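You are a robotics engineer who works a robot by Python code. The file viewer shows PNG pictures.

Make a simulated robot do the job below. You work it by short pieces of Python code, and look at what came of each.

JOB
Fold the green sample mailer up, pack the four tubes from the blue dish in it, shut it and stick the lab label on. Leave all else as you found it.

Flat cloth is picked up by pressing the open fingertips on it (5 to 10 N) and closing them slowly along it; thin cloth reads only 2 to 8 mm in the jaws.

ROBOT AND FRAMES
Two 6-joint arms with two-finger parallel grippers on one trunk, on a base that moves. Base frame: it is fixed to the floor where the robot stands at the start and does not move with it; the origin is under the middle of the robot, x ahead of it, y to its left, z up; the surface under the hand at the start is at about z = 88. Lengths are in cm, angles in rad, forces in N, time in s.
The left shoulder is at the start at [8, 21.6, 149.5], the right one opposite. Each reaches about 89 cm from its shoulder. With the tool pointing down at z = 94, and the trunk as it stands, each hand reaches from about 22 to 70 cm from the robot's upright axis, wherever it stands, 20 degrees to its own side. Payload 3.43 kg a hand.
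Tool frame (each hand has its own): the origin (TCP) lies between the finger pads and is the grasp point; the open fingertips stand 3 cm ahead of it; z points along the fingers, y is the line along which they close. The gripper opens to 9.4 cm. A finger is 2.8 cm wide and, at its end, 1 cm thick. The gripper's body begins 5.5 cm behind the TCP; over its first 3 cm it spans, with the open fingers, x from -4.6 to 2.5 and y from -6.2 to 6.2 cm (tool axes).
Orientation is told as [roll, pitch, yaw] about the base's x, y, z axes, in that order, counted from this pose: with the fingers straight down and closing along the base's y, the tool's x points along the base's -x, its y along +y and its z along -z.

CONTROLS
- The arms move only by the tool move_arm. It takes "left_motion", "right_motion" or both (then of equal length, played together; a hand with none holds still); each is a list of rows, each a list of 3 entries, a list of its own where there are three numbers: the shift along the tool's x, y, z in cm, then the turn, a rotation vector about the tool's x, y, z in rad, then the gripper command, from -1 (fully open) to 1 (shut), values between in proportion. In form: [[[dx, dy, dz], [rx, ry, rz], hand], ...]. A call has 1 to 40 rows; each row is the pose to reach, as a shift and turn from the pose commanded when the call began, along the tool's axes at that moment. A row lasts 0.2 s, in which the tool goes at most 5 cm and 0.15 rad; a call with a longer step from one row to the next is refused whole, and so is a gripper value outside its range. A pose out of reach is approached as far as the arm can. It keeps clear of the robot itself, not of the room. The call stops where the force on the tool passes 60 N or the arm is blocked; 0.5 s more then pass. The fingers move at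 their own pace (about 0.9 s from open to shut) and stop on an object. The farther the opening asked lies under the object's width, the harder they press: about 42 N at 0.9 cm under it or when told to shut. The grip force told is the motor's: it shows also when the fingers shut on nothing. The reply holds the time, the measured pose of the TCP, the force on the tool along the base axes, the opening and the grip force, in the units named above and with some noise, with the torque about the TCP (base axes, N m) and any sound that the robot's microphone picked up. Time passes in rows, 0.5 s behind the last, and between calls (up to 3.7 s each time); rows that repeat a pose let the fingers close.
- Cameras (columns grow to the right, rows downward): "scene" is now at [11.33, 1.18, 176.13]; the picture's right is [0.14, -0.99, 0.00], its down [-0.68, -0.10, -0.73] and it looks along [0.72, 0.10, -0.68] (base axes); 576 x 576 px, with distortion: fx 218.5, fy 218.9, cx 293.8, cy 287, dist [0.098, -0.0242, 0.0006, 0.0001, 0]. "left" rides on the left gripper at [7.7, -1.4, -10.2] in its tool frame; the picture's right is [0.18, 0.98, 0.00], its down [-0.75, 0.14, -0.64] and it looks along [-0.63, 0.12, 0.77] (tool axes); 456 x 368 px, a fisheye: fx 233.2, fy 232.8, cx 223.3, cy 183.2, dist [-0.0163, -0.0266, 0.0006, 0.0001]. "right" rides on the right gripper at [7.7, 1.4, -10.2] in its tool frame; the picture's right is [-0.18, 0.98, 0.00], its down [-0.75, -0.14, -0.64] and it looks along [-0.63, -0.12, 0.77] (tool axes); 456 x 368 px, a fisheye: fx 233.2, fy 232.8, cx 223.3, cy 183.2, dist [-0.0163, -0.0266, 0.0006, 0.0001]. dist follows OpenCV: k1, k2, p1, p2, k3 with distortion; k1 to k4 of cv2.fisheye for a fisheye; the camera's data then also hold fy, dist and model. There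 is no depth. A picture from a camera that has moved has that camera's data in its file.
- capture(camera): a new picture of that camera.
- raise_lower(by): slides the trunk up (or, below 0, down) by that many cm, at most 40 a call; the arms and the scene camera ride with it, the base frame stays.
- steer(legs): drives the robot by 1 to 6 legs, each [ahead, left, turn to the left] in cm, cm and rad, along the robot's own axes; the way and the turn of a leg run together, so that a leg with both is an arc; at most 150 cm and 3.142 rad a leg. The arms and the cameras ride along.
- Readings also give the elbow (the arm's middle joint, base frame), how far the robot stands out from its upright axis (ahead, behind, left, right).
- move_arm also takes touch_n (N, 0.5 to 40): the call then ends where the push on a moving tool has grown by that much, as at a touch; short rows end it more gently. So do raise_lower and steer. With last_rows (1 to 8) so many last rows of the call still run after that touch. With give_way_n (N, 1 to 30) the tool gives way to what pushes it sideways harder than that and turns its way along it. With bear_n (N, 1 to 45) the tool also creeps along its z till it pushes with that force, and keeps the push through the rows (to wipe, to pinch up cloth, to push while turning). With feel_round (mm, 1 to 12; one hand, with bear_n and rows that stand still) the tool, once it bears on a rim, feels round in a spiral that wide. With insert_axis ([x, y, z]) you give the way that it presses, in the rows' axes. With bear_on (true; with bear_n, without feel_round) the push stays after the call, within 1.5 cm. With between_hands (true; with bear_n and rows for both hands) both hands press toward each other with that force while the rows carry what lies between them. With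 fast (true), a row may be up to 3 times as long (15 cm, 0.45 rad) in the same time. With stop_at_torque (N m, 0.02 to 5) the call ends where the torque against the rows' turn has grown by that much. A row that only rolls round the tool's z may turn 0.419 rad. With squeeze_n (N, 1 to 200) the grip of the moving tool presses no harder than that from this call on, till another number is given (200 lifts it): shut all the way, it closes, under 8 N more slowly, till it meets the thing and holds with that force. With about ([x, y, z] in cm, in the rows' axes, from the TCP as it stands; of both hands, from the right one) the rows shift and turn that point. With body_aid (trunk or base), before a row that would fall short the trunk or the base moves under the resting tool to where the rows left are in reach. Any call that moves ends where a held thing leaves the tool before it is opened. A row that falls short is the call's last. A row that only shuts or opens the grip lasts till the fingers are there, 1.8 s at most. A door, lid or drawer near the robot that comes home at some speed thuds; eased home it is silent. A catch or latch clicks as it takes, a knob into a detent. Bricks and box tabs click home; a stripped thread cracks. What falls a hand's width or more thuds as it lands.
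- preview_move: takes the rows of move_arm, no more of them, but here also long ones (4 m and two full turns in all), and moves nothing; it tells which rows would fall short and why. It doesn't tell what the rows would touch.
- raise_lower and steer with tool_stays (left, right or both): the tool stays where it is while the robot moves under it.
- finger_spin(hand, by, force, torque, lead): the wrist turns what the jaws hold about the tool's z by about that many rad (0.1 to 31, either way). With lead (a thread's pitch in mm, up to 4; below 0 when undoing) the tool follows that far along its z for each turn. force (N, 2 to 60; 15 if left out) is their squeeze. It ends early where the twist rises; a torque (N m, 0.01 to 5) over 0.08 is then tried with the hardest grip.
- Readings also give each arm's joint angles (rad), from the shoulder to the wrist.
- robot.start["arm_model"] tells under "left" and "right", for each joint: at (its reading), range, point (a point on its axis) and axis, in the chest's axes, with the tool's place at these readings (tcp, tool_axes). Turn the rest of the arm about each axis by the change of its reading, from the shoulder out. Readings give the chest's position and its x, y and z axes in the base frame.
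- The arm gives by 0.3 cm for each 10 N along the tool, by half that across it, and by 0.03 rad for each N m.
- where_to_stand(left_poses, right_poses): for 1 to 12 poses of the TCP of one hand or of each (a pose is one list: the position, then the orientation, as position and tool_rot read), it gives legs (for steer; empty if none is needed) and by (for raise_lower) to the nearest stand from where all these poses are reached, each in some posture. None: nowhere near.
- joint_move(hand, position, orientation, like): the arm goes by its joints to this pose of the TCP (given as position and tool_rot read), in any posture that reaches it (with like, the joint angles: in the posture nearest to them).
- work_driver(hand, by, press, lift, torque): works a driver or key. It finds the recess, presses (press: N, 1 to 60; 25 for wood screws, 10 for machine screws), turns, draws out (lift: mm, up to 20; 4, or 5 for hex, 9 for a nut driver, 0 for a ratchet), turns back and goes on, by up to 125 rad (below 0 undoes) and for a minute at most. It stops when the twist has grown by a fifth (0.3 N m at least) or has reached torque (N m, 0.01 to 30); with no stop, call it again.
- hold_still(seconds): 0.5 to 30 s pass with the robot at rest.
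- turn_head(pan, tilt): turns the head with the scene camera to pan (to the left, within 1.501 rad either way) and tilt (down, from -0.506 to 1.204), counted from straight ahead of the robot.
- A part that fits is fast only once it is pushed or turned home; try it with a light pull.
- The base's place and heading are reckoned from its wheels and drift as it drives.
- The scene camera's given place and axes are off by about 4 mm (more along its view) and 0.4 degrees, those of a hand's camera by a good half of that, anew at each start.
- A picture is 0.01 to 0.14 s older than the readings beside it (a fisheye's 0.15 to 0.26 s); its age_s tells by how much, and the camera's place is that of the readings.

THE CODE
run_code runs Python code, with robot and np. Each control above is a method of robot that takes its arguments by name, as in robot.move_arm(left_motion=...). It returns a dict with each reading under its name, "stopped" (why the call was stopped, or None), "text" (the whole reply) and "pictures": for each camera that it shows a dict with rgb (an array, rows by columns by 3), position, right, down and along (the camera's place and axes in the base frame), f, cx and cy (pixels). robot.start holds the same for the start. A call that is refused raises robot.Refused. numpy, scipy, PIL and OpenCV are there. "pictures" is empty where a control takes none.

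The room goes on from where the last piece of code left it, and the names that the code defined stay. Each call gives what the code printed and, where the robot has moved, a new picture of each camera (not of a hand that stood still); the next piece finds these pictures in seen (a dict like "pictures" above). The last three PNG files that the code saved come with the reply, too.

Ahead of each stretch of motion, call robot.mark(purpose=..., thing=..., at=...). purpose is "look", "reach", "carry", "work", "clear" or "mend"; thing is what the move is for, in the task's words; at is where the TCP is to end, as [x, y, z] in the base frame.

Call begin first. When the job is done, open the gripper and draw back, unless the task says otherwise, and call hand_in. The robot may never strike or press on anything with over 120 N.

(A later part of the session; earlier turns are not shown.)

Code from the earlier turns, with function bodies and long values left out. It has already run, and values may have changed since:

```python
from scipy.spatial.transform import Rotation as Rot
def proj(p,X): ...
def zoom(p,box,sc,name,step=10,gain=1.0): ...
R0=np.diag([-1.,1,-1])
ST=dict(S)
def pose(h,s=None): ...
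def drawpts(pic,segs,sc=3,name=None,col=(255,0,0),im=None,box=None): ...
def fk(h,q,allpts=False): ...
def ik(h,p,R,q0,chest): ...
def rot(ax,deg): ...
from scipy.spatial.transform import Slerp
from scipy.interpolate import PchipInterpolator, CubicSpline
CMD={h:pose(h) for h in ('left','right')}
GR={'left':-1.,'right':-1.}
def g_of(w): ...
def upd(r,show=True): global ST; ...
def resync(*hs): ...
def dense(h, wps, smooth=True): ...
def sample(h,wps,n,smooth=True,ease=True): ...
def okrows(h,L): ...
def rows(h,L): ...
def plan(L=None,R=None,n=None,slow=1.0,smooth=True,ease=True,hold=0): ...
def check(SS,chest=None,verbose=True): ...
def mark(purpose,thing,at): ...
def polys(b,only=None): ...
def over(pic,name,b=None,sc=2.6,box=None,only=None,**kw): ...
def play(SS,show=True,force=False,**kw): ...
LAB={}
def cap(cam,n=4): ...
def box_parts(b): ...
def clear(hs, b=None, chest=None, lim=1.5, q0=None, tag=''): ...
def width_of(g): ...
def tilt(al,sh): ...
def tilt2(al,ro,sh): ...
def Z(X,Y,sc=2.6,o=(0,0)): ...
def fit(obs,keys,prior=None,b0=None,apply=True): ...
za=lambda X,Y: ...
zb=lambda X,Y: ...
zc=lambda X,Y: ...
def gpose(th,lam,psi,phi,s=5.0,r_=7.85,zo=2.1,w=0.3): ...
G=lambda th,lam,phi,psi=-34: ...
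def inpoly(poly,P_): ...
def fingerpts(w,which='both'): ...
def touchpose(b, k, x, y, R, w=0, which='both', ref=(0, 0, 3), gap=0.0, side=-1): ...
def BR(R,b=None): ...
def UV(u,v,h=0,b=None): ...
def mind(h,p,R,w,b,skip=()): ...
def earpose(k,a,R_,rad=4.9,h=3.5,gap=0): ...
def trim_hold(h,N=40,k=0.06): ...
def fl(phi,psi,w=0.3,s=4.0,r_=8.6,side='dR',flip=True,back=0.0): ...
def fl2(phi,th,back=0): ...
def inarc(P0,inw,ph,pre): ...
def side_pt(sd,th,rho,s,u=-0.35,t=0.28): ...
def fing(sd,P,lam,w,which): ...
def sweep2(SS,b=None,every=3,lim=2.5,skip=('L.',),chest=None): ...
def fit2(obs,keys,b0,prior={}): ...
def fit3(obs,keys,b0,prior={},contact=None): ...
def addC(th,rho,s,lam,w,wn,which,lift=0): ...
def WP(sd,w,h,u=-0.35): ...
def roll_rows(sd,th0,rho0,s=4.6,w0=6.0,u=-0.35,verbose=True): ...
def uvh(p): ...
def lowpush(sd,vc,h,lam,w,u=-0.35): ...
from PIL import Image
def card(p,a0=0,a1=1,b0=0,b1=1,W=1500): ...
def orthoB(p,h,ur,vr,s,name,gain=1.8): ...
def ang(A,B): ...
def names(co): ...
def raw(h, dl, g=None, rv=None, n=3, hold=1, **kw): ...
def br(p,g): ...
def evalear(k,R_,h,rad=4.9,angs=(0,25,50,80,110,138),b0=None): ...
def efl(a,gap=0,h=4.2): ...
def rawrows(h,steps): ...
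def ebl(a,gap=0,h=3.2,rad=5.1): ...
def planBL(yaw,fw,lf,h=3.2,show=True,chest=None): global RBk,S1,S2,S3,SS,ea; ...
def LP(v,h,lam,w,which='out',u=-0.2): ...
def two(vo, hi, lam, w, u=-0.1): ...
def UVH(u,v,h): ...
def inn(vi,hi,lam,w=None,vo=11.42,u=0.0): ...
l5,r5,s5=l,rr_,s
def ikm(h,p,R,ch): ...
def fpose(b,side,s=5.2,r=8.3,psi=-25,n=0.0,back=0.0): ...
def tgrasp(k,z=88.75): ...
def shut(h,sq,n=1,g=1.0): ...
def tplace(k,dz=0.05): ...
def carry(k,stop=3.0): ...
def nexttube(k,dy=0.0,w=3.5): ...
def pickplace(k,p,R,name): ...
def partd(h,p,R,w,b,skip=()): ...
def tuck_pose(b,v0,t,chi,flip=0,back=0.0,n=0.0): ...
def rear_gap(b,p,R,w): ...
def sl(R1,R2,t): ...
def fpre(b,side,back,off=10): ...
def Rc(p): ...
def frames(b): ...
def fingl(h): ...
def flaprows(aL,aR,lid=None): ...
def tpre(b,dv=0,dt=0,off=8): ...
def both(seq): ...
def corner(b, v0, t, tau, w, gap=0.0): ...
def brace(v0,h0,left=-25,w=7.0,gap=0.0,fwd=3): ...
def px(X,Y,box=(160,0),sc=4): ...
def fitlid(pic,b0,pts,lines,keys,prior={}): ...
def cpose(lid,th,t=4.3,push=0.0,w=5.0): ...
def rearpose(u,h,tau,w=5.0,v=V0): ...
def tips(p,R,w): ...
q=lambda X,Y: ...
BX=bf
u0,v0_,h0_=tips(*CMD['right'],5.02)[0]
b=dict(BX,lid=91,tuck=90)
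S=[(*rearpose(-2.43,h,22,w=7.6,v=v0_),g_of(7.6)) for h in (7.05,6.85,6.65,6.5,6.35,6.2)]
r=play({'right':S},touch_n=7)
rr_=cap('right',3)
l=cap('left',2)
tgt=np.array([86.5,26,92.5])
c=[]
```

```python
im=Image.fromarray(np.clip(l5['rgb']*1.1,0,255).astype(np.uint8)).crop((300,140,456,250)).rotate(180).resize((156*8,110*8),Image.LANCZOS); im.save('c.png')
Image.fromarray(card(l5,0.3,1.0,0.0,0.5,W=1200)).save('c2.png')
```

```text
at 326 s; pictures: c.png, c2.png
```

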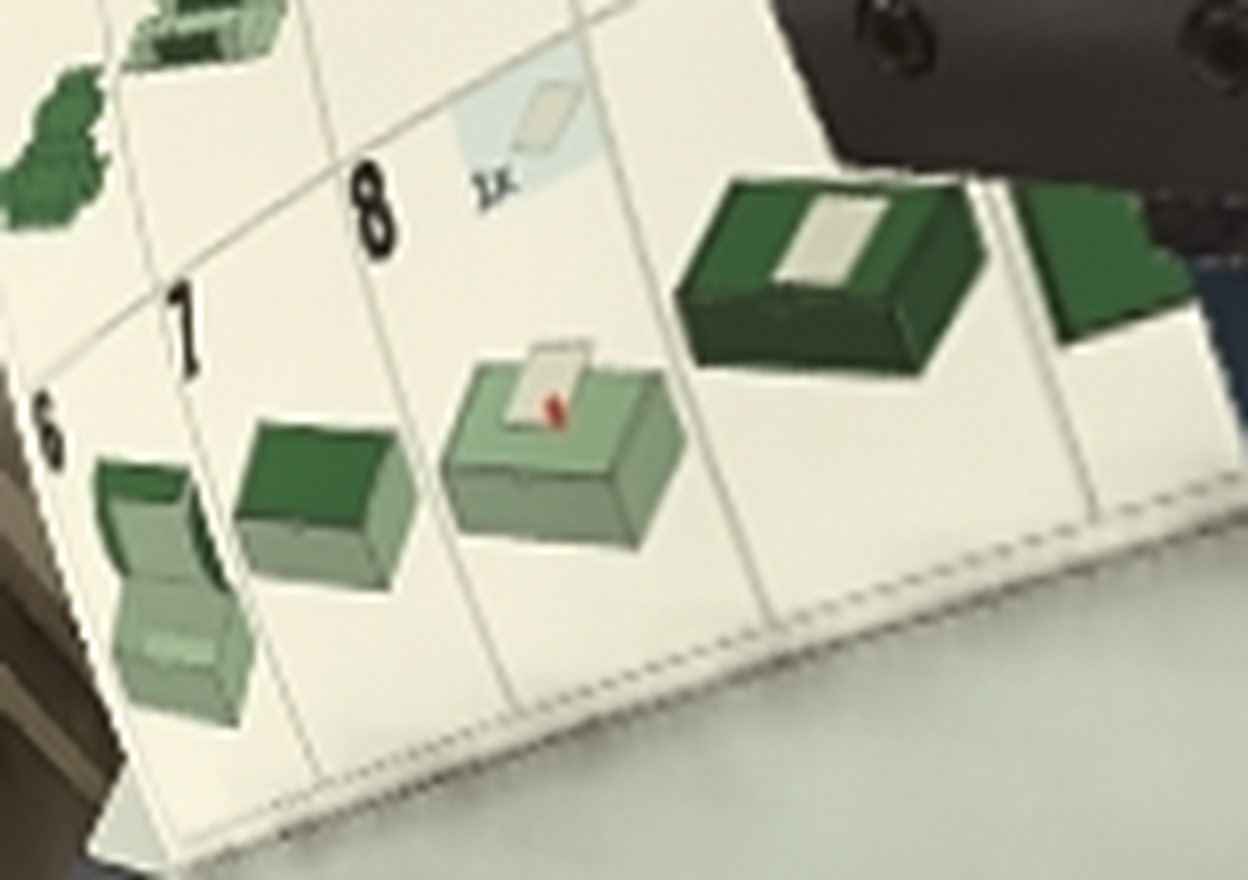

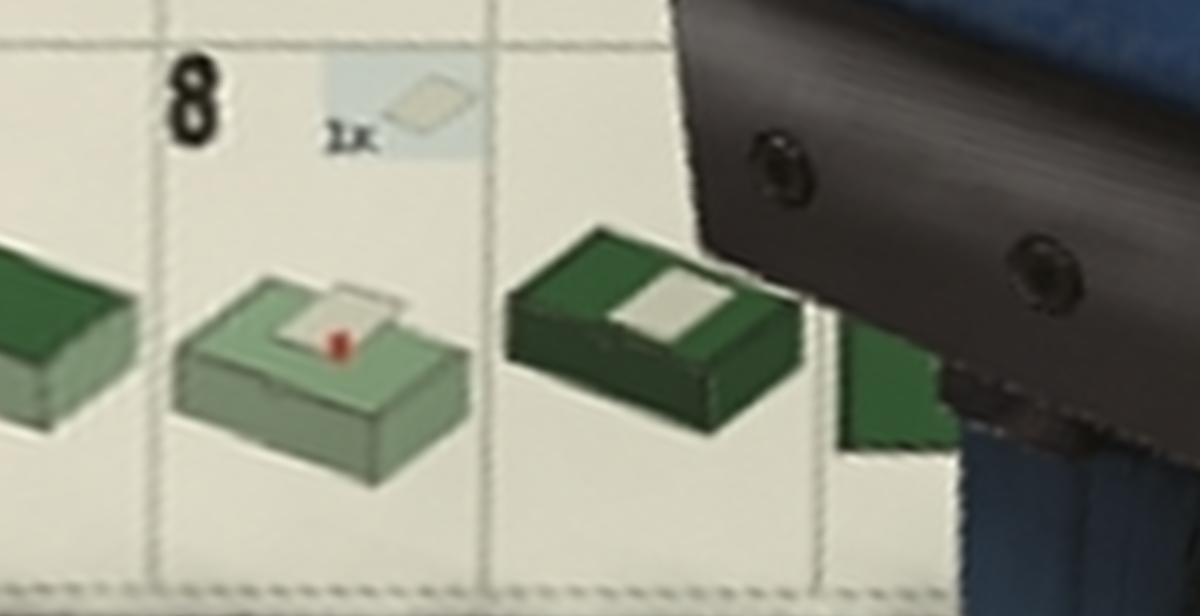

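```python
def LR(pitch,yaw=0): return rot('z',yaw)@rot('y',-(90-pitch))@rot('z',-90)@R0
print(LR(0).round(2),LAB)
CH=ST['chest position']; BXc=dict(BX,lid=94,tuck=88)
for nm,pt,R in (('pre',(50.5,43.4,95.2),LR(4)),('grasp',(54.3,43.4,95.1),LR(4)),('up',(52,43.4,101),LR(4)),('place',UVH(-6.5,-1.6,8.9),LR(12,-5.3)),('out',UVH(-11,-1.6,9.8),LR(12,-5.3))):
    q,e,m=ikm('left',np.array(pt,float),R,CH); print(nm,q.round(2),'%.1f %.2f'%(e,m)); clear({'left':(np.array(pt,float),R,3.0)},BXc,None,2.5,q0={'left':q})
```

```text
[[-0.  0.  1.]
 [ 1.  0.  0.]
 [-0.  1. -0.]] {'nearL': array([55.34436792, 47.16988607, 94.8744916 ]), 'nearR': array([55.37817311, 39.56747793, 94.87849555]), 'farL': array([66.24463074, 47.06819574, 95.57570486]), 'farR': array([66.64030711, 39.57395225, 95.29219322]), 'standfarL': array([68.80851383, 49.07091268, 95.33626886])}
pre [ 1.23 -0.24  0.    1.61 -1.57  1.22 -0.19] 0.0 0.64
 L e0.0 m0.64; L.f+/label 2.0; L.f-/label 2.3; L.body/table 2.4
grasp [ 1.09 -0.2   0.    1.57 -1.55  1.09 -0.19] 0.0 0.78
 L e0.0 m0.78; L.f+/stand 1.2; L.f+/label 1.0; L.f-/stand 0.8; L.f-/label 1.3; L.body/table 2.3
up [ 1.17 -0.26  0.    1.81 -1.64  1.17  0.01] 0.0 0.70
 L e0.0 m0.70
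place [-0.77 -0.14  0.    1.68 -1.28 -0.69 -0.2 ] 0.0 0.89
 L e0.0 m0.89; L.f-/front 0.2; L.f-/lid 0.2; L.f-/tuck 0.1
out [-0.87 -0.24  0.    1.79 -1.29 -0.8  -0.18] 0.0 0.77
 L e0.0 m0.77; L.f-/front 1.1; L.f-/lid 1.7; L.f-/tuck 1.6
at 326 s; pictures: none, as the robot has not moved
```

```python
def jpath(h,qs,chest,step=0.12,ds=4.2):
    qs=np.array(qs,float); c=[0]
    for a,b in zip(qs[:-1],qs[1:]):
        L=[fk(h,a+(b-a)*t) for t in np.linspace(0,1,30)]
        c.append(c[-1]+sum(max(np.linalg.norm(L[i+1][0]-L[i][0])/ds,ang(L[i][1],L[i+1][1])/step) for i in range(29)))
    return PchipInterpolator(c,qs),c[-1]
CH=np.array(ST['chest position']); q0=np.array(ST['left_joint angles'])
pl_,Rl_=CMD['left']
q1=ik('left',pl_+[0.6,1.5,4],Rl_,q0,CH)[0]
q2=ik('left',np.array([76,8,107.]),sl(Rl_,LR(4),0.35),q1,CH)[0]
ppre=np.array([50.3,43.4,95.6]); Rpre=LR(4)
q4=ikm('left',ppre,Rpre,CH)[0]; q3=ik('left',ppre+[-1,-5,7],LR(8),q4,CH)[0]
print(q0,q1.round(2),q2.round(2),q3.round(2),q4.round(2))
f,Tt=jpath('left',[q0,q1,q2,q3,q4],CH); n=int(np.ceil(Tt*1.2)); print(n)
t=np.arange(1,n+1)/n; k_=2/n; v_=1/(1-k_); t=np.where(t<k_,v_*t*t/(2*k_),np.where(t>1-k_,1-v_*(1-t)**2/(2*k_),v_*(t-k_/2)))
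Q=f(t*Tt); e0=pl_-(fk('left',q0)[0]+CH); print(e0)
SL=[(fk('left',q)[0]+CH+e0*max(0,1-i/5),fk('left',q)[1],g_of(4.9+(3.2-4.9)*min(1,i/10))) for i,q in enumerate(Q)]
print(okrows('left',SL))
for i,(q,s_) in enumerate(zip(Q,SL)): print(i,s_[0].round(1),s_[1][:,2].round(2),q[4:].round(2),mind('left',s_[0],s_[1],4,BXc))
```

```text
[-0.204  0.785  0.     0.698  0.522 -1.295 -1.585] [-0.19  0.78  0.    0.83  0.51 -1.42 -1.54] [-0.09  0.3   0.    1.81  0.31 -1.46 -1.49] [ 1.19 -0.42  0.    2.03 -1.73  1.2   0.09] [ 1.23 -0.24  0.    1.63 -1.58  1.23 -0.17]
36
[ 0.05649574 -0.55935051  0.0378494 ]
False
0 [81.8 -3.5 96.5] [ 0.09 -0.51 -0.86] [ 0.52 -1.33 -1.57] (8, np.float64(1.1))
1 [82.1 -2.7 99. ] [ 0.08 -0.51 -0.86] [ 0.51 -1.41 -1.54] (8, np.float64(2.3))
2 [ 83.8  -1.6 102.9] [ 0.19 -0.51 -0.84] [ 0.49 -1.43 -1.52] (8, np.float64(5.8))
3 [ 83.6   0.2 105.6] [ 0.31 -0.5  -0.81] [ 0.46 -1.45 -1.52] (8, np.float64(7.7))
4 [ 81.5   2.5 107.4] [ 0.43 -0.47 -0.77] [ 0.42 -1.45 -1.51] (8, np.float64(8.3))
5 [ 78.6   5.1 108.1] [ 0.51 -0.42 -0.75] [ 0.37 -1.46 -1.5 ] (8, np.float64(8.4))
6 [ 76.2   7.6 107.3] [ 0.55 -0.37 -0.75] [ 0.32 -1.46 -1.49] (8, np.float64(7.7))
7 [ 75.1  10.2 105.3] [ 0.56 -0.3  -0.77] [ 0.27 -1.45 -1.48] (8, np.float64(6.1))
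8 [ 74.3  13.2 103.6] [ 0.58 -0.22 -0.79] [ 0.2  -1.42 -1.45] (8, np.float64(5.2))
9 [ 73.6  16.7 102.2] [ 0.61 -0.13 -0.78] [ 0.13 -1.37 -1.41] (8, np.float64(6.5))
10 [ 73.   20.5 101.3] [ 0.64 -0.02 -0.77] [ 0.05 -1.31 -1.36] (8, np.float64(9.7))
11 [ 72.3  24.6 100.9] [ 0.68  0.1  -0.73] [-0.04 -1.22 -1.3 ] (8, np.float64(11.1))
12 [ 71.4  28.9 100.9] [ 0.71  0.22 -0.67] [-0.13 -1.12 -1.24] (np.float64(7.7), np.float64(13.7))
13 [ 70.3  33.  101.4] [ 0.73  0.34 -0.6 ] [-0.23 -1.01 -1.16] (np.float64(4.0), np.float64(16.2))
14 [ 68.9  36.9 102.5] [ 0.74  0.45 -0.5 ] [-0.34 -0.89 -1.09] (np.float64(2.9), np.float64(18.7))
15 [ 67.2  40.4 103.9] [ 0.75  0.55 -0.38] [-0.44 -0.75 -1.  ] (np.float64(4.5), np.float64(20.8))
16 [ 65.5  43.2 105.7] [ 0.75  0.61 -0.26] [-0.55 -0.61 -0.92] (np.float64(6.5), np.float64(23.1))
17 [ 63.7  45.2 107.5] [ 0.75  0.65 -0.13] [-0.66 -0.47 -0.83] (np.float64(7.5), np.float64(25.2))
18 [ 62.   46.5 109.2] [ 0.75  0.66 -0.01] [-0.77 -0.32 -0.74] (8, np.float64(27.0))
19 [ 60.5  47.  110.7] [0.77 0.63 0.09] [-0.88 -0.16 -0.65] (8, np.float64(28.5))
20 [ 59.2  46.9 111.7] [0.8  0.58 0.16] [-0.99 -0.01 -0.56] (8, np.float64(29.7))
21 [ 58.2  46.3 112.2] [0.83 0.52 0.21] [-1.09  0.14 -0.47] (8, np.float64(30.6))
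22 [ 57.3  45.4 112.1] [0.87 0.44 0.23] [-1.19  0.29 -0.39] (8, np.float64(31.3))
23 [ 56.4  44.3 111.5] [0.9  0.37 0.22] [-1.29  0.43 -0.3 ] (8, np.float64(31.6))
24 [ 55.6  43.1 110.5] [0.94 0.29 0.19] [-1.37  0.57 -0.23] (8, np.float64(31.5))
25 [ 54.8  41.9 109.2] [0.97 0.22 0.14] [-1.45  0.7  -0.16] (8, np.float64(30.9))
26 [ 53.9  40.9 107.7] [0.98 0.16 0.08] [-1.53  0.81 -0.09] (8, np.float64(30.6))
27 [ 52.9  39.9 106.3] [0.99 0.1  0.02] [-1.59  0.92 -0.04] (np.float64(7.6), np.float64(30.4))
28 [ 52.   39.2 105. ] [ 1.    0.06 -0.04] [-1.64  1.01  0.01] (np.float64(6.5), np.float64(30.4))
29 [ 51.1  38.6 103.9] [ 1.    0.03 -0.08] [-1.69  1.09  0.05] (np.float64(5.5), np.float64(29.8))
30 [ 50.3  38.3 103.1] [ 0.99  0.01 -0.12] [-1.72  1.15  0.08] (np.float64(5.0), np.float64(29.6))
31 [ 49.6  38.3 102.7] [ 0.99 -0.   -0.14] [-1.73  1.19  0.09] (np.float64(5.0), np.float64(29.7))
32 [ 49.2  38.7 102.2] [ 0.99  0.   -0.14] [-1.73  1.21  0.08] (np.float64(4.9), np.float64(30.2))
33 [49.7 40.8 99. ] [ 0.99 -0.01 -0.11] [-1.66  1.22 -0.03] (np.float64(2.9), np.float64(31.6))
34 [50.2 42.8 96.3] [ 1.   -0.   -0.08] [-1.6   1.22 -0.14] (np.float64(2.4), np.float64(33.3))
35 [50.3 43.4 95.6] [ 1.    0.   -0.07] [-1.58  1.23 -0.17] (np.float64(2.6), np.float64(33.9))
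at 326 s; pictures: none, as the robot has not moved
```

```python
qA=ik('left',np.array([67,5,108.]),LR(10),np.array([-0.7,-0.14,0,1.68,-1.28,-0.69,-0.2]),CH)[0]
qB=ik('left',np.array([50.5,39.5,99.5]),LR(6),q4,CH)[0]
print(qA.round(2),qB.round(2))
W=[(pl_+[0.3,1.2,4],sl(Rl_,LR(10),0.08)),(np.array([77,1.5,105.5]),sl(Rl_,LR(10),0.5)),(fk('left',qA)[0]+CH,fk('left',qA)[1])]
f1,T1=dense('left',W); f2,T2=jpath('left',[qA,qB,q4],CH,step=0.135,ds=4.5)
n=int(np.ceil((T1+T2)*1.3)); t=np.arange(1,n+1)/n; k_=2/n; v_=1/(1-k_); t=np.where(t<k_,v_*t*t/(2*k_),np.where(t>1-k_,1-v_*(1-t)**2/(2*k_),v_*(t-k_/2)))*(T1+T2)
SL=[]
for i,x in enumerate(t):
    if x<T1: a,b_,_=f1(x)
    else: a,b_=fk('left',f2(x-T1)); a=a+CH
    SL.append((a,b_,g_of(4.9+(3.2-4.9)*min(1,i/10))))
print(n,okrows('left',SL)); q=q0
for i,s_ in enumerate(SL):
    q,e,m=ik('left',s_[0],s_[1],q,CH); print(i,s_[0].round(1),s_[1][:,2].round(2),q[4:].round(2),'%.1f'%e,*mind('left',s_[0],s_[1],4,BXc))
```

```text
[-0.52 -0.17  0.    2.02 -0.88 -0.69 -0.72] [ 1.16 -0.37  0.    1.87 -1.66  1.16 -0.03]
29 False
0 [81.9 -3.4 96.7] [ 0.12 -0.5  -0.86] [ 0.5  -1.32 -1.55] 0.0 8 1.3
1 [82.1 -2.6 99.4] [ 0.18 -0.48 -0.86] [ 0.46 -1.38 -1.5 ] 0.0 8 2.7
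2 [ 81.8  -1.7 101.2] [ 0.29 -0.45 -0.85] [ 0.4  -1.39 -1.46] 0.0 8 3.4
3 [ 81.1  -0.9 102.6] [ 0.38 -0.41 -0.82] [ 0.33 -1.37 -1.43] 0.0 8 3.9
4 [ 8.000e+01 -1.000e-01  1.037e+02] [ 0.48 -0.38 -0.79] [ 0.26 -1.34 -1.4 ] 0.0 8 4.4
5 [ 78.7   0.6 104.6] [ 0.57 -0.33 -0.75] [ 0.19 -1.3  -1.38] 0.0 8 5.0
6 [ 77.4   1.3 105.3] [ 0.65 -0.29 -0.7 ] [ 0.11 -1.23 -1.36] 0.0 8 5.6
7 [ 76.1   1.9 105.9] [ 0.73 -0.25 -0.64] [ 0.02 -1.15 -1.33] 0.0 8 6.3
8 [ 74.7   2.6 106.5] [ 0.8  -0.2  -0.57] [-0.08 -1.06 -1.29] 0.0 8 7.0
9 [ 73.2   3.2 107. ] [ 0.86 -0.15 -0.49] [-0.2  -0.97 -1.23] 0.0 8 7.6
10 [ 71.6   3.7 107.5] [ 0.91 -0.11 -0.4 ] [-0.34 -0.87 -1.14] 0.0 8 8.3
11 [ 69.8   4.3 107.8] [ 0.95 -0.06 -0.31] [-0.52 -0.78 -1.01] 0.0 8 8.9
12 [ 67.9   4.8 108. ] [ 0.98 -0.02 -0.22] [-0.75 -0.71 -0.83] 0.0 8 9.1
13 [ 67.9   9.  109.2] [ 1.    0.05 -0.08] [-0.96 -0.56 -0.64] 0.0 8 9.4
14 [ 68.3  15.4 110.7] [0.99 0.09 0.05] [-1.1  -0.35 -0.5 ] 0.0 8 10.2
15 [ 67.7  20.4 111.4] [0.99 0.1  0.13] [-1.22 -0.15 -0.39] 0.0 8 11.6
16 [ 66.5  24.4 111.2] [0.98 0.09 0.16] [-1.32  0.03 -0.3 ] 0.0 8 13.9
17 [ 65.1  27.6 110.4] [0.99 0.07 0.15] [-1.4   0.21 -0.22] 0.0 8 16.4
18 [ 63.4  30.3 109.2] [0.99 0.06 0.13] [-1.47  0.37 -0.16] 0.0 8 18.6
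19 [ 61.6  32.5 107.8] [1.   0.04 0.09] [-1.53  0.51 -0.11] 0.0 7.5 20.8
20 [ 59.7  34.4 106.3] [1.   0.03 0.04] [-1.57  0.64 -0.08] 0.0 6.3 23.0
21 [ 57.9  35.9 104.9] [1.   0.02 0.  ] [-1.6   0.77 -0.06] 0.0 5.5 25.0
22 [ 56.   37.1 103.5] [ 1.    0.02 -0.03] [-1.63  0.87 -0.04] 0.0 4.7 26.8
23 [ 54.3  38.1 102.3] [ 1.    0.01 -0.06] [-1.64  0.97 -0.03] 0.0 3.6 28.2
24 [ 52.6  38.8 101.1] [ 1.    0.   -0.08] [-1.65  1.05 -0.03] 0.0 2.5 29.1
25 [ 51.2  39.3 100. ] [ 1.   0.  -0.1] [-1.66  1.13 -0.03] 0.0 2.0 29.9
26 [50.2 40.3 98.5] [ 0.99 -0.   -0.1 ] [-1.64  1.18 -0.05] 0.0 2.4 31.0
27 [50.3 42.6 96.2] [ 1.   -0.   -0.08] [-1.59  1.22 -0.14] 0.0 2.3 33.1
28 [50.3 43.4 95.6] [ 1.    0.   -0.07] [-1.58  1.23 -0.17] 0.0 2.6 33.9
at 326 s; pictures: none, as the robot has not moved
```

```python
from scipy.ndimage import gaussian_filter1d
def resample(P_,Rs,slow=1.1,sig=6):
    P_=np.array(P_); 
    if sig:
        m=3*sig; Pe=np.r_[2*P_[0]-P_[m:0:-1],P_,2*P_[-1]-P_[-2:-m-2:-1]]; P_=gaussian_filter1d(Pe,sig,axis=0)[m:-m]
    c=np.r_[0,np.cumsum([max(np.linalg.norm(P_[i+1]-P_[i])/4.5,ang(Rs[i],Rs[i+1])/0.135,1e-4) for i in range(len(P_)-1)])]
    n=int(np.ceil(c[-1]*slow))+2; t=np.arange(1,n+1)/n; k_=2/n; v_=1/(1-k_); t=np.where(t<k_,v_*t*t/(2*k_),np.where(t>1-k_,1-v_*(1-t)**2/(2*k_),v_*(t-k_/2)))*c[-1]
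    t=np.clip(t,0,c[-1]); Rr_=Slerp(c,Rot.from_matrix(np.array(Rs)))(t).as_matrix()
    return [(np.array([np.interp(x,c,P_[:,k]) for k in range(3)]),R) for x,R in zip(t,Rr_)]
qB=ik('left',np.array([49.6,40,99.5]),LR(6),q4,CH)[0]; f2,T2=jpath('left',[qA,qB,q4],CH,step=0.135,ds=4.5)
D=[f1(x)[:2] for x in np.linspace(0,T1,80)]+[(fk('left',f2(x))[0]+CH,fk('left',f2(x))[1]) for x in np.linspace(0,T2,100)[1:]]
L_=resample([d[0] for d in D],[d[1] for d in D],slow=1.03,sig=3); n=len(L_)
SL=[(a,b_,g_of(4.9+(3.2-4.9)*min(1,i/10))) for i,(a,b_) in enumerate(L_)]
pr_,Rr_=CMD['right']; gr=GR['right']
SR=sample('right',[(pr_+[0,0,1.0],Rr_,gr),(pr_+[0,-0.5,5.5],Rr_,gr),(np.array([68,-14,106.]),Rr_,g_of(0.3))],9); SR=SR+[SR[-1]]*(n-len(SR))
SS={'left':SL,'right':SR}; print(n,okrows('left',SL),okrows('right',SR)); check(SS); sweep2(SS,BXc,2,2.2,skip=())
print(robot.preview_move(left_motion=rows('left',SL),right_motion=rows('right',SR))['text'])
```

```text
25 True True
left rows 25 err 0.00 margin 0.54 jump 0.24 elbow 106.2 q [ 1.23 -0.24  0.    1.63 -1.58  1.23 -0.17]
right rows 25 err 0.00 margin 0.14 jump 0.07 elbow 107.0 q [-0.26  0.25  0.    1.97 -0.14 -1.85 -1.28]
0 L e0.0 m0.69; R e0.0 m0.36; L.f-/back 0.9; L.f-/lid 0.9; R.f+/front 2.1; R.f-/lid 0.7; L.fore/R.body 7.0
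2 L e0.0 m0.62; R e0.0 m0.22; L.fore/R.body 6.5
4 L e0.0 m0.69; R e0.0 m0.15; L.body/R.body 3.3
6 L e0.0 m0.75; R e0.0 m0.14; L.body/R.body 6.4
8 L e0.0 m0.61; R e0.0 m0.15
10 L e0.0 m0.55; R e0.0 m0.15
12 L e0.0 m0.55; R e0.0 m0.15
14 L e0.0 m0.55; R e0.0 m0.15
16 L e0.0 m0.56; R e0.0 m0.15
18 L e0.0 m0.57; R e0.0 m0.15
20 L e0.0 m0.60; R e0.0 m0.15
22 L e0.0 m0.65; R e0.0 m0.15
24 L e0.0 m0.64; R e0.0 m0.15
left hand would fall short: row 17, 19, 20, 21, 22, 23, 24, 25 (row 17: the arm can't take that pose from this posture; short by 4.2 cm and 0.035 rad; the last pose is in reach with the trunk moved by 5.0 cm; with body_aid the robot looks for a place from which the rows are in reach)
at 326 s; pictures: scene
```

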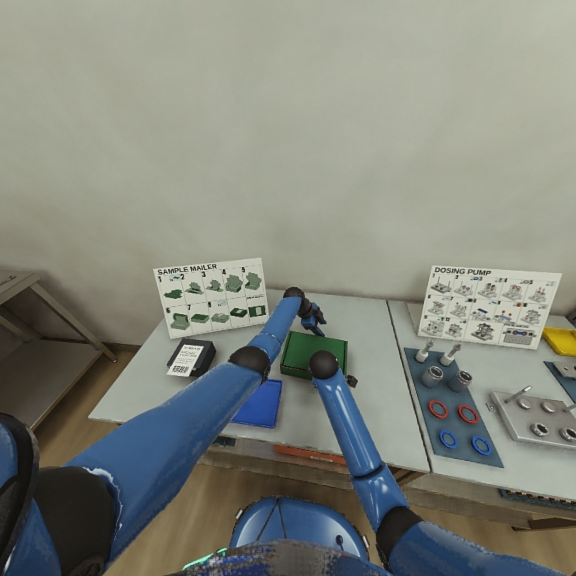

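```python
q=q0
for i,s_ in enumerate(SL):
    q,e,m=ik('left',s_[0],s_[1],q,CH)
    if i>=10: print(i+1,s_[0].round(1),q.round(2),(fk('left',q,1)[2][3]+CH).round(1))
def pv(L): print(robot.preview_move(left_motion=rows('left',L))['text'][:420])
pv(SL[:16]); pv(SL[:17]); pv([SL[-1]]); pv(SL[:12]+[SL[-1]])
def rpy(R): return Rot.from_matrix(R@R0.T).as_euler('xyz').tolist()
print(rpy(pose('left')[1]),ST['left_tool_rot'])
print(robot.where_to_stand(left_poses=[list(ppre)+rpy(Rpre),[54.3,43.4,95.1]+rpy(Rpre)])['text'])
```

```text
11 [ 68.6   4.7 107.9] [-0.47 -0.11  0.    2.02 -0.66 -0.73 -0.9 ] [ 21.   19.6 106.2]
12 [ 67.8   7.2 108.7] [-0.45 -0.17  0.    2.03 -0.86 -0.63 -0.74] [ 19.1  20.6 106.3]
13 [ 68.2  11.  109.8] [-0.35 -0.2   0.    2.02 -1.   -0.5  -0.6 ] [ 18.   20.7 106.4]
14 [ 68.5  15.2 110.9] [-0.23 -0.22  0.    2.02 -1.09 -0.36 -0.52] [ 17.1  20.4 106.5]
15 [ 68.2  19.3 111.7] [-0.08 -0.25  0.    2.01 -1.19 -0.2  -0.43] [ 16.2  19.9 106.6]
16 [ 67.3  23.5 112. ] [ 0.08 -0.27  0.    2.01 -1.41 -0.03 -0.21] [ 15.4  19.  106.7]
17 [ 65.7  27.4 111.5] [ 0.25 -0.29  0.    2.01 -1.33  0.17 -0.3 ] [ 14.7  17.7 106.9]
18 [ 63.6  30.9 110.4] [ 0.43 -0.31  0.    2.   -1.43  0.37 -0.21] [ 14.4  16.2 107.1]
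19 [ 61.1  33.9 108.7] [ 0.61 -0.33  0.    1.99 -1.51  0.56 -0.14] [ 14.6  14.6 107.2]
20 [ 58.3  36.3 106.6] [ 0.78 -0.35  0.    1.98 -1.57  0.75 -0.09] [ 15.1  13.2 107.3]
21 [ 55.2  38.2 104.4] [ 0.95 -0.36  0.    1.96 -1.62  0.93 -0.06] [ 16.   11.9 107.4]
22 [ 51.9  39.5 102. ] [ 1.1  -0.36  0.    1.92 -1.65  1.1  -0.04] [ 17.2  11.  107.5]
23 [49.7 40.6 98.7] [ 1.21 -0.34  0.    1.83 -1.65  1.21 -0.05] [ 18.4  11.2 107.3]
24 [50.1 42.7 96.3] [ 1.23 -0.27  0.    1.68 -1.6   1.22 -0.14] [ 19.4  13.7 106.7]
25 [50.3 43.4 95.6] [ 1.23 -0.24  0.    1.63 -1.58  1.23 -0.17] [ 19.7  14.6 106.6]
every row is in reach
left hand would fall short: row 17 (row 17: the arm can't take that pose from this posture; short by 4.2 cm and 0.035 rad; another posture of the arm reaches the last pose; with body_aid the robot looks for a place from which the rows are in reach)
left hand would fall short: row 1 (row 1: the arm would meet the robot's body; short by 18.1 cm and 0.471 rad; the last pose is in reach with the trunk moved by 5.0 cm; with body_aid the robot looks for a place from which the rows are in reach)
left hand would fall short: row 13 (row 13: the arm would meet the robot's body; short by 21.4 cm and 0.035 rad; the last pose is in reach with the trunk moved by 5.0 cm; with body_aid the robot looks for a place from which the rows are in reach)
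[0.18299999999999983, -0.516, -1.7469999999999999] [0.183, -0.516, -1.747]
legs: [[-7.5, 0.0, 0.0]]
by: -10.0
at 326 s; pictures: scene
```

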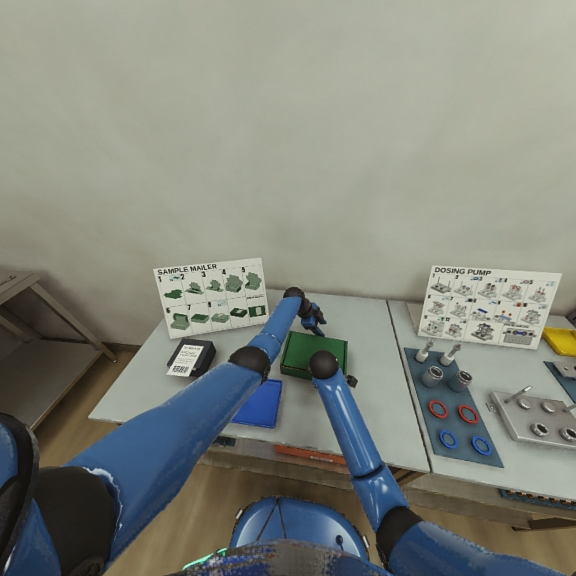

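```python
for CH2 in (np.array([4.5,-2.13,132.6]),np.array([2.5,-2.13,130.6])):
  print(CH2); q=np.array([-0.3,0.3,0,1.8,0.2,-1.2,-1.5])
  for nm,pt,R in (('mid',(69,2,106),sl(Rl_,LR(10),0.5)),('a',(60,20,105),LR(15)),('b',(52,38,100),LR(8)),('pre',(50.3,43.4,95.6),LR(4)),('grasp',(54.3,43.4,95.1),LR(4)),('up',(52,43.4,101),LR(6)),('x',(58,20,102),LR(12,-3)),('place',UVH(-6.5,-1.6,8.9),LR(12,-5.3)),('out',UVH(-11,-1.6,9.8),LR(12,-5.3))):
    q,e,m=ik('left',np.array(pt,float),R,q,CH2); print('  ',nm,q.round(2),'%.1f %.2f'%(e,m),(fk('left',q,1)[2][3]+CH2).round(1),end=' '); clear({'left':(np.array(pt,float),R,3.0)},None,CH2,2.5,q0={'left':q})
  for pt in ((59,-14,106),UVH(4,-1.6,10),UVH(-4,-1.6,10)):
    q,e,m=ikm('right',np.array(pt,float),Rr_,CH2); print('   R',q.round(2),'%.1f %.2f'%(e,m))
print(robot.where_to_stand(left_poses=[list(ppre)+rpy(Rpre),[54.3,43.4,95.1]+rpy(Rpre),[52,43.4,101]+rpy(LR(6)),[58,20,102]+rpy(LR(12)),list(UVH(-6.5,-1.6,8.9))+rpy(LR(12,-5.3)),list(UVH(-11,-1.6,9.8))+rpy(LR(12,-5.3))],right_poses=[list(UVH(4,-1.6,10))+rpy(Rr_)])['text'])
```

```text
[  4.5   -2.13 132.6 ]
   mid [-0.27  0.43  0.    1.89  0.09 -1.5  -1.34] 0.0 0.51 [ 30.1  14.5 101.1]  L e0.0 m0.51
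   a [ 0.02 -0.13  0.    2.27  0.03 -0.83 -1.59] 0.0 0.29 [11.5 19.4 96.2]  L e0.0 m0.29; L.elbow/table 2.2
   b [ 0.77 -0.23  0.    2.12  1.1  -0.88 -2.59] 0.0 0.41 [ 9.2 16.2 96.5]  L e0.0 m0.41; L.f-/label 1.8; L.elbow/table 2.5
   pre [ 0.94 -0.17  0.    1.88  1.39 -0.96 -2.92] 0.0 0.08 [11.1 17.5 96.3]  L e0.0 m0.08; L.f+/label 2.4; L.f-/label 2.3; L.elbow/table 2.3
   grasp [ 0.84 -0.1   0.    1.79  1.37 -0.86 -2.91] 0.0 0.09 [12.6 19.5 96.2]  L e0.0 m0.09; L.f+/stand 1.2; L.f+/label 1.0; L.f-/stand 0.8; L.f-/label 1.3; L.body/table 2.3; L.elbow/table 2.2
   up [ 0.9  -0.12  0.    2.02  1.2  -0.99 -2.66] 0.0 0.34 [12.1 19.  96.2]  L e0.0 m0.34; L.elbow/table 2.2
   x [ 0.06 -0.24  0.    2.23  0.19 -0.65 -1.75] 0.0 0.33 [ 7.6 19.1 96.5]  L e0.0 m0.33
   place [-0.6   0.05  0.    1.79 -0.84 -0.69 -0.75] 0.0 0.78 [17.  16.3 96.6]  L e0.0 m0.78
   out [-0.67 -0.05  0.    1.93 -0.87 -0.77 -0.73] 0.0 0.64 [13.9 18.3 96.2]  L e0.0 m0.64; L.elbow/table 2.2
   R [-0.27  0.37  0.    2.11 -0.17 -2.01 -1.32] 2.4 0.00
   R [-0.36  0.71  0.    1.28 -0.17 -1.64 -1.16] 0.0 0.37
   R [-0.43  0.52  0.    1.63 -0.2  -1.8  -1.12] 0.0 0.21
[  2.5   -2.13 130.6 ]
   mid [-0.26  0.5   0.    1.83  0.1  -1.52 -1.35] 0.0 0.49 [ 30.4  14.2 100.6]  L e0.0 m0.49
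   a [ 0.02 -0.04  0.    2.26  0.02 -0.9  -1.59] 0.0 0.31 [12.6 19.5 94.3]  L e0.0 m0.31; L.elbow/table 0.3
   b [ 0.72 -0.17  0.    2.13  1.01 -0.88 -2.48] 0.0 0.43 [ 8.5 17.7 94.3]  L e0.0 m0.43; L.f-/label 1.8; L.fore/table 2.0; L.elbow/table 0.3
   pre [ 0.89 -0.13  0.    1.9   1.32 -0.93 -2.83] 0.0 0.17 [ 9.8 18.6 94.2]  L e0.0 m0.17; L.f+/label 2.4; L.f-/label 2.3; L.fore/table 1.0; L.elbow/table 0.2
   grasp [ 0.8  -0.06  0.    1.82  1.3  -0.84 -2.82] 0.0 0.18 [11.6 20.6 94.2]  L e0.0 m0.18; L.f+/stand 1.2; L.f+/label 1.0; L.f-/stand 0.8; L.f-/label 1.3; L.body/table 2.3; L.fore/table 0.9; L.elbow/table 0.2
   up [ 0.85 -0.07  0.    2.04  1.13 -0.97 -2.56] 0.0 0.44 [11.3 20.4 94.2]  L e0.0 m0.44; L.fore/table 2.0; L.elbow/table 0.2
   x [ 0.06 -0.16  0.    2.23  0.17 -0.72 -1.72] 0.0 0.33 [ 8.4 19.3 94.3]  L e0.0 m0.33; L.elbow/table 0.3
   place [-0.57  0.1   0.    1.79 -0.76 -0.71 -0.84] 0.0 0.78 [16.7 15.4 95. ]  L e0.0 m0.78; L.fore/table 2.3; L.elbow/table 1.0
   out [-0.63  0.    0.    1.93 -0.79 -0.78 -0.82] 0.0 0.63 [13.6 17.2 94.4]  L e0.0 m0.63; L.fore/table 2.0; L.elbow/table 0.4
   R [-0.26  0.44  0.    2.06 -0.16 -2.01 -1.33] 2.8 0.00
   R [-0.35  0.79  0.    1.2  -0.17 -1.63 -1.17] 0.0 0.37
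   R [-0.42  0.59  0.    1.57 -0.2  -1.81 -1.14] 0.0 0.19
legs: [[-7.5, -15.0, 0.0], [0.0, 0.0, 0.262]]
by: -20.0
at 326 s; pictures: scene
```

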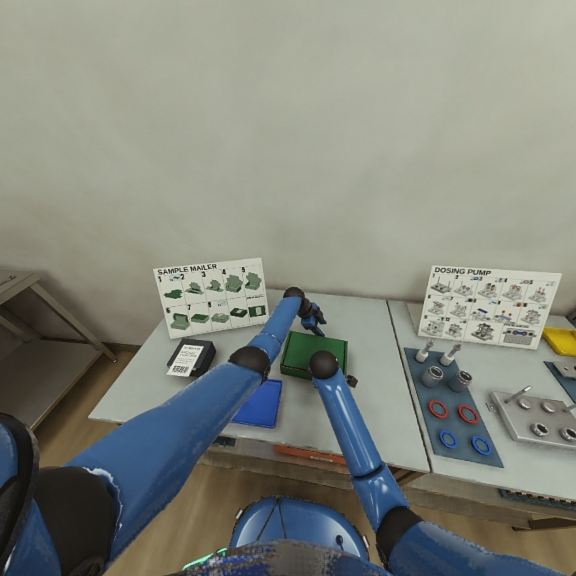

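```python
def pvshift(dx,dz):
    sh=np.array([dx,0,dz])
    Lq=[((80,0,101),sl(Rl_,LR(10),0.1),0),((79-dx,3,106),sl(Rl_,LR(10),0.45),1),((60,20,105),LR(15),1),((51,38,100),LR(8),1),((50.3,43.4,95.6),LR(4),1),((54.3,43.4,95.1),LR(4),1),((51,43.4,100),LR(6),1),((56,20,102),LR(12,-3),1),(UVH(-6.5,-1.6,12),LR(12,-5.3),1),(UVH(-6.5,-1.6,8.9),LR(12,-5.3),1),(UVH(-11,-1.6,9.8),LR(12,-5.3),1)]
    L=[(np.array(p,float)+sh*s_,R,0.3) for p,R,s_ in Lq]
    Rq=[(pr_+[0,0,6],Rr_,1.0)]+[(np.array(p,float)+sh,Rr_,1.0) for p in ((72,-16,105),UVH(4,-1.6,12),UVH(4,-1.6,10),UVH(-4,-1.6,10))]
    print(dx,dz,robot.preview_move(left_motion=rows('left',L))['text'][:300],'|',robot.preview_move(right_motion=rows('right',Rq))['text'][:200])
for dx,dz in ((9,10),(13,10),(16,10),(13,13)): pvshift(dx,dz)
```

```text
9 10 left hand would fall short: row 4, 9, 10, 11 (row 4: the arm would meet the robot's body; short by 2.3 cm and 0.017 rad; the last pose is in reach with the trunk moved by -15.0 cm; with body_aid the robot looks for a place from which the rows are in reach) | every row is in reach
13 10 left hand would fall short: row 9, 10, 11 (row 9: the arm would meet the other arm; short by 5.5 cm and 0.0 rad; the last pose is in reach with the trunk moved by -15.0 cm; with body_aid the robot looks for a place from which the rows are in reach) | every row is in reach
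16 10 left hand would fall short: row 9, 10, 11 (row 9: the arm would meet the other arm; short by 4.9 cm and 0.0 rad; the last pose is in reach with the trunk moved by -15.0 cm; with body_aid the robot looks for a place from which the rows are in reach) | every row is in reach
13 13 left hand would fall short: row 9, 10, 11 (row 9: the arm would meet the other arm; short by 4.9 cm and 0.0 rad; the last pose is in reach with the trunk moved by -10.0 cm; with body_aid the robot looks for a place from which the rows are in reach) | every row is in reach
at 326 s; pictures: scene
```

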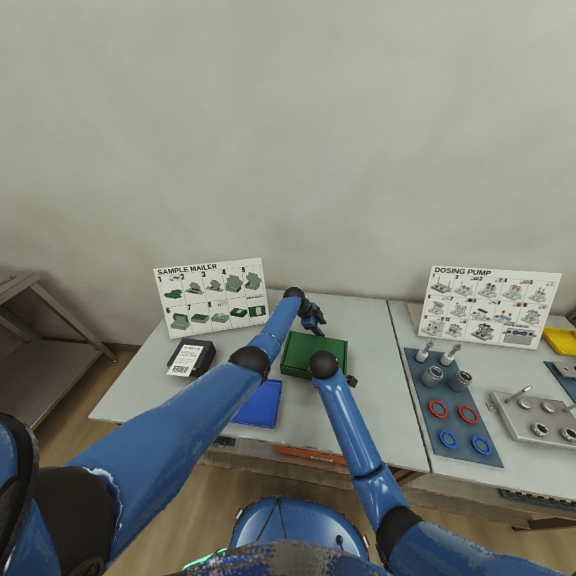

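```python
Rr2=BR(rot('y',-30)@rot('z',90)@R0)
WL=[(pl_+[0.5,1.5,4.5],sl(Rl_,LR(10),0.08),None),(np.array([80,5,114.]),sl(Rl_,LR(10),0.55),g_of(3.2))]
WR=[(pr_+[0,0,1.2],Rr_,gr),(pr_+[0,-1.5,5.5],Rr_,gr),(np.array([72,-18,113.]),Rr2,g_of(0.4))]
SS=plan(L=WL,R=WR,slow=1.3); check(SS); sweep2(SS,BXc,1,2.0,skip=())
```

```text
left rows 8 err 0.00 margin 0.57 jump 0.24 elbow 110.6 q [-0.21  0.39  0.    1.84  0.09 -1.36 -1.4 ]
right rows 8 err 0.00 margin 0.10 jump 0.09 elbow 107.0 q [-0.16  0.37  0.    2.02 -0.13 -1.87 -1.39]
0 L e0.0 m0.69; R e0.0 m0.36; L.f-/back 0.9; L.f-/lid 1.0; R.f-/lid 1.0; L.fore/R.body 7.0
1 L e0.0 m0.62; R e0.0 m0.27; L.fore/R.body 7.4
2 L e0.0 m0.58; R e0.0 m0.19
3 L e0.0 m0.57; R e0.0 m0.14
4 L e0.0 m0.57; R e0.0 m0.11
5 L e0.0 m0.60; R e0.0 m0.10
6 L e0.0 m0.63; R e0.0 m0.12
7 L e0.0 m0.65; R e0.0 m0.13
at 326 s; pictures: none, as the robot has not moved
```

```python
mark('clear','mailer lid',SS['right'][-1][0]); play(SS)
l=cap('left',3); rr_=cap('right',3); s=cap('scene',3)
over(rr_,'r.png',b=BXc,sc=3,box=(130,0,430,220),only=('lid','front','sR','sL')); zoom(s,(265,310,365,400),9,'s.png',10,1.6)
```

```text
t 328.5 stopped: None chest [13.47, -2.14, 142.64]
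  left [80.04, 5.09, 114.11] [ 0.854 -0.206 -1.73 ] F [0.2, 0.0, 0.1] T [-0.03, -0.02, 0.0] w 3.22 gf 0.0
  right [72.42, -18.29, 113.01] [-0.512 -0.003  1.479] F [0.5, 0.3, 1.1] T [-0.02, 0.0, 0.01] w 2.57 gf 0.3
  | left joints allow a turn about the tool's z of: [1.571, -4.363] | right joints allow a turn about the tool's z of: [4.363, -1.571]
at 329 s; pictures: scene, right, left, r.png, s.png
```

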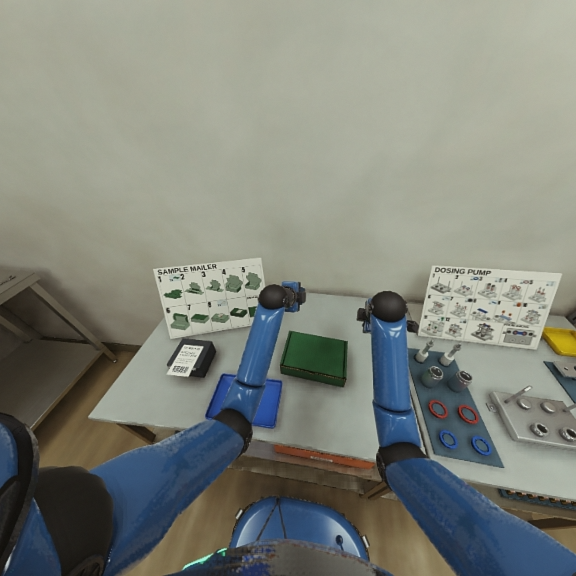

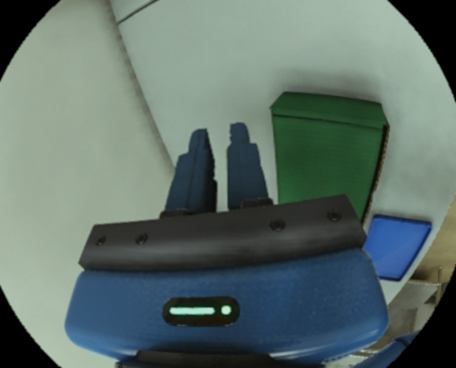

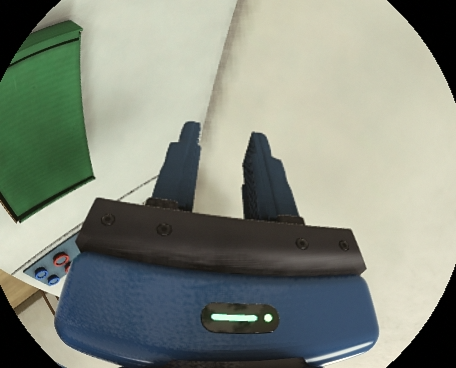

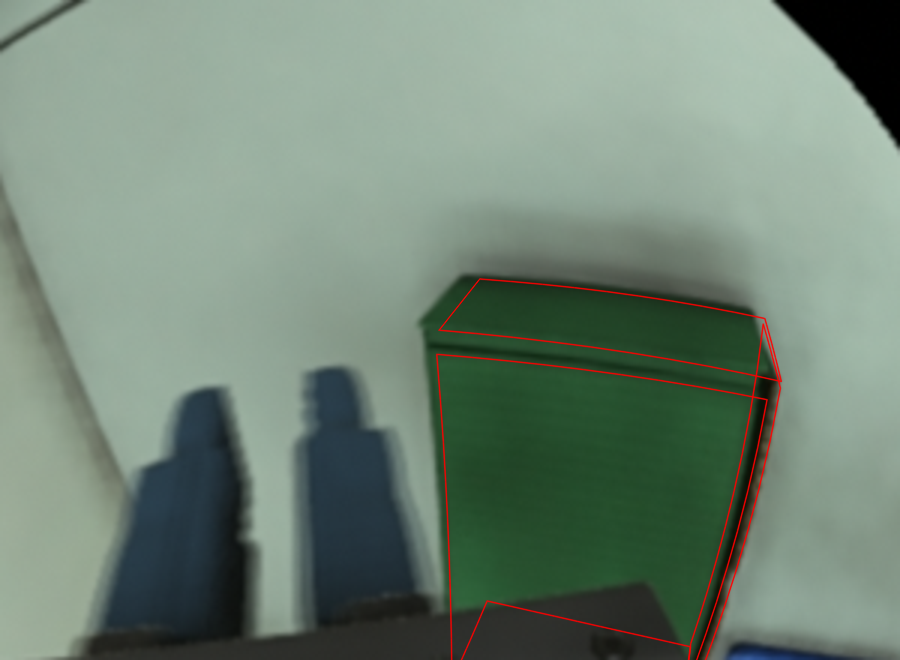

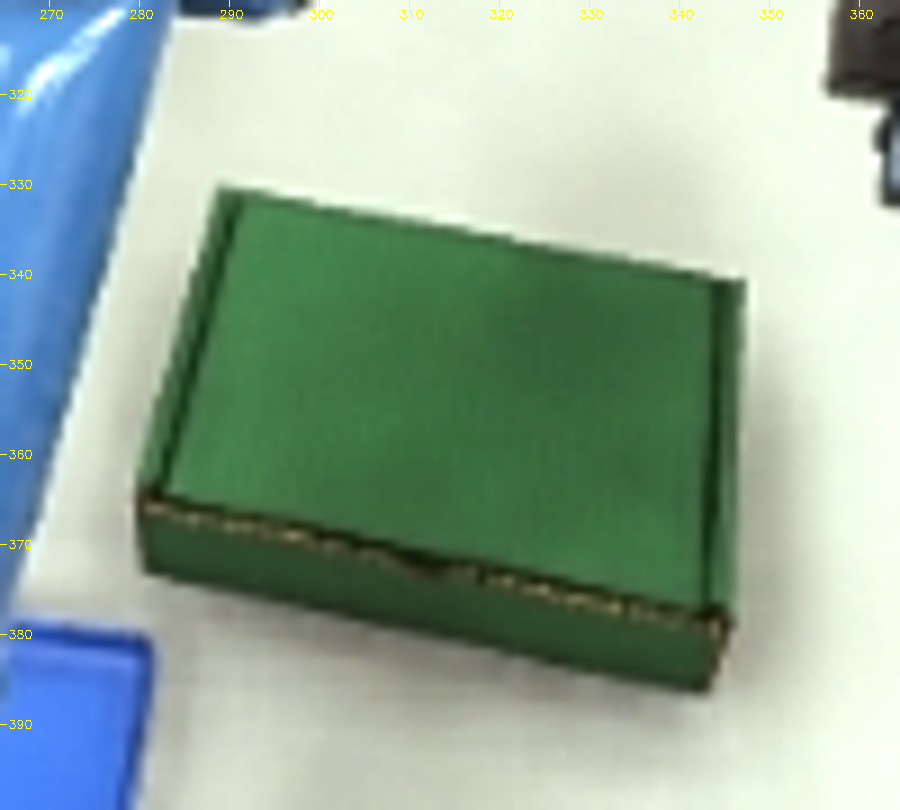

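```python
s_before=s
mark('reach','lab label',ppre)
r=robot.steer(legs=[[-14,0,0]]); upd(r,False)
r=robot.raise_lower(by=-10); upd(r); resync()
s=cap('scene',4); rr_=cap('right',2); l=cap('left',2)
LABP=[np.array([LAB[k] for k in ('nearL','nearR','farR','farL','nearL')])]
drawpts(s,list(polys(BXc,('lid','front','sR','sL')).values())+LABP,5,'s.png',box=(170,250,390,380))
pl_,Rl_=CMD['left']
W=[((60,22,104.5),LR(16),None),((51.2,38.5,100.2),LR(8),None),(ppre,Rpre,None)]
SS=plan(L=W,slow=1.1); check(SS); sweep2(SS,BXc,2,2.5,skip=('L.elbow',))
print(robot.preview_move(left_motion=rows('left',SS['left']))['text'])
```

```text
t 332.8 stopped: None chest [-0.67, -2.17, 132.69]
  left [65.78, 4.88, 104.15] [ 0.857 -0.206 -1.731] F [0.0, 0.4, 0.5] T [0.04, -0.03, 0.0] w 3.22 gf 0.1
  right [58.23, -18.32, 103.08] [-0.515 -0.004  1.479] F [-0.8, -0.6, -0.6] T [0.0, 0.03, -0.01] w 0.44 gf 0.0
left rows 12 err 0.00 margin 0.11 jump 0.24 elbow 96.3 q [ 0.82 -0.07  0.    1.78  1.35 -0.84 -2.89]
0 L e0.0 m0.66; R e0.0 m0.13
2 L e0.0 m0.54; R e0.0 m0.13
4 L e0.0 m0.45; R e0.0 m0.13
6 L e0.0 m0.42; R e0.0 m0.13
8 L e0.0 m0.50; R e0.0 m0.13
10 L e0.0 m0.17; R e0.0 m0.13; L.f-/label 2.1
11 L e0.0 m0.11; R e0.0 m0.13; L.f+/label 2.5; L.f-/label 2.3
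every row is in reach
at 333 s; pictures: scene, right, left, s.png
```

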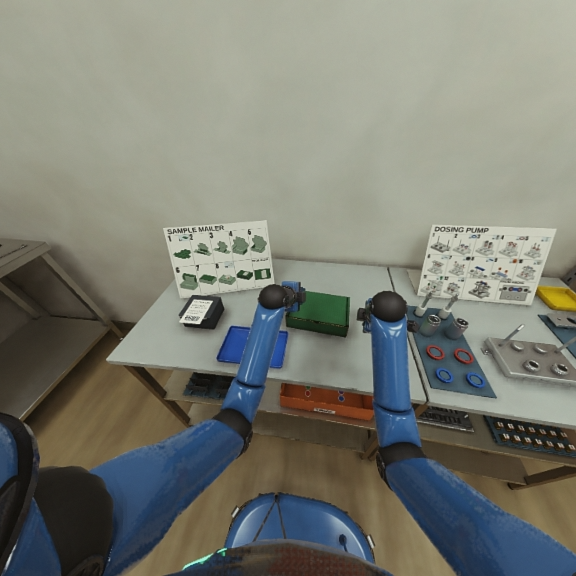

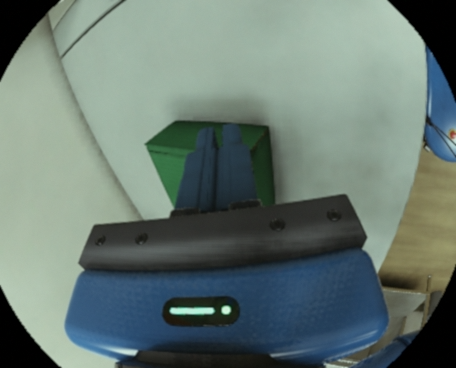

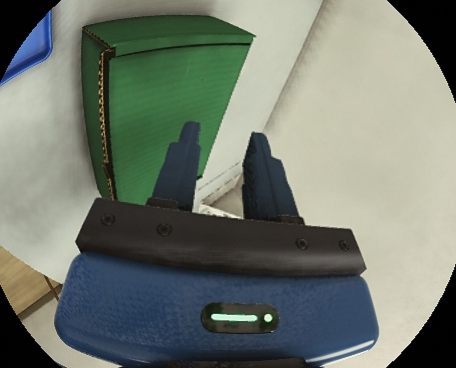

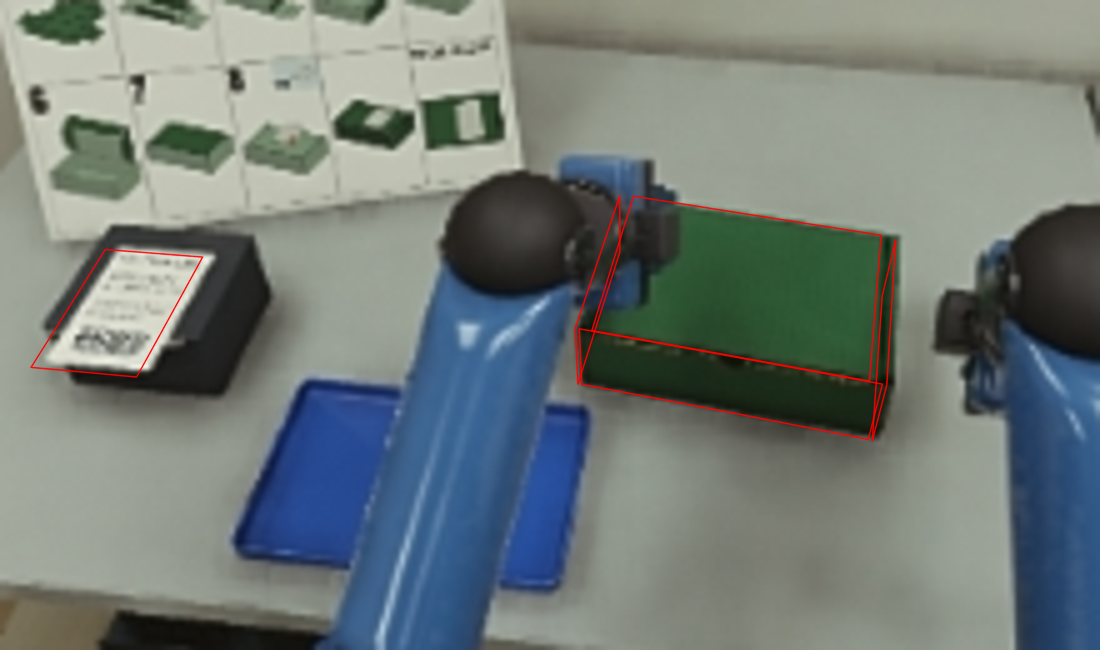

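```python
l10,r10,s10=l,rr_,s
ppre=np.array([50.0,42.6,95.5])
W=[((60,22,104.5),LR(16),None),((50.8,38,100.2),LR(8),None),(ppre,Rpre,None)]
SS=plan(L=W,slow=1.25); play(SS)
l=cap('left',3); s=cap('scene',4)
drawpts(l,LABP,4,'l.png',box=(110,0,350,200)); zoom(s,(160,280,235,345),12,'s.png',10,1.0)
```

```text
t 335.9 stopped: None chest [-0.64, -2.17, 132.69]
  left [49.89, 42.55, 95.57] [ 1.499  0.003 -1.571] F [-0.1, -0.7, 0.2] T [0.01, -0.03, 0.02] w 3.22 gf 0.0
  right [58.3, -18.4, 103.06] [-0.515 -0.004  1.479] F [-0.4, -0.1, 0.1] T [0.02, 0.02, 0.0] w 0.44 gf 0.1
  | left joints allow a turn about the tool's z of: [0.0, -5.76]
at 336 s; pictures: scene, left, l.png, s.png
```

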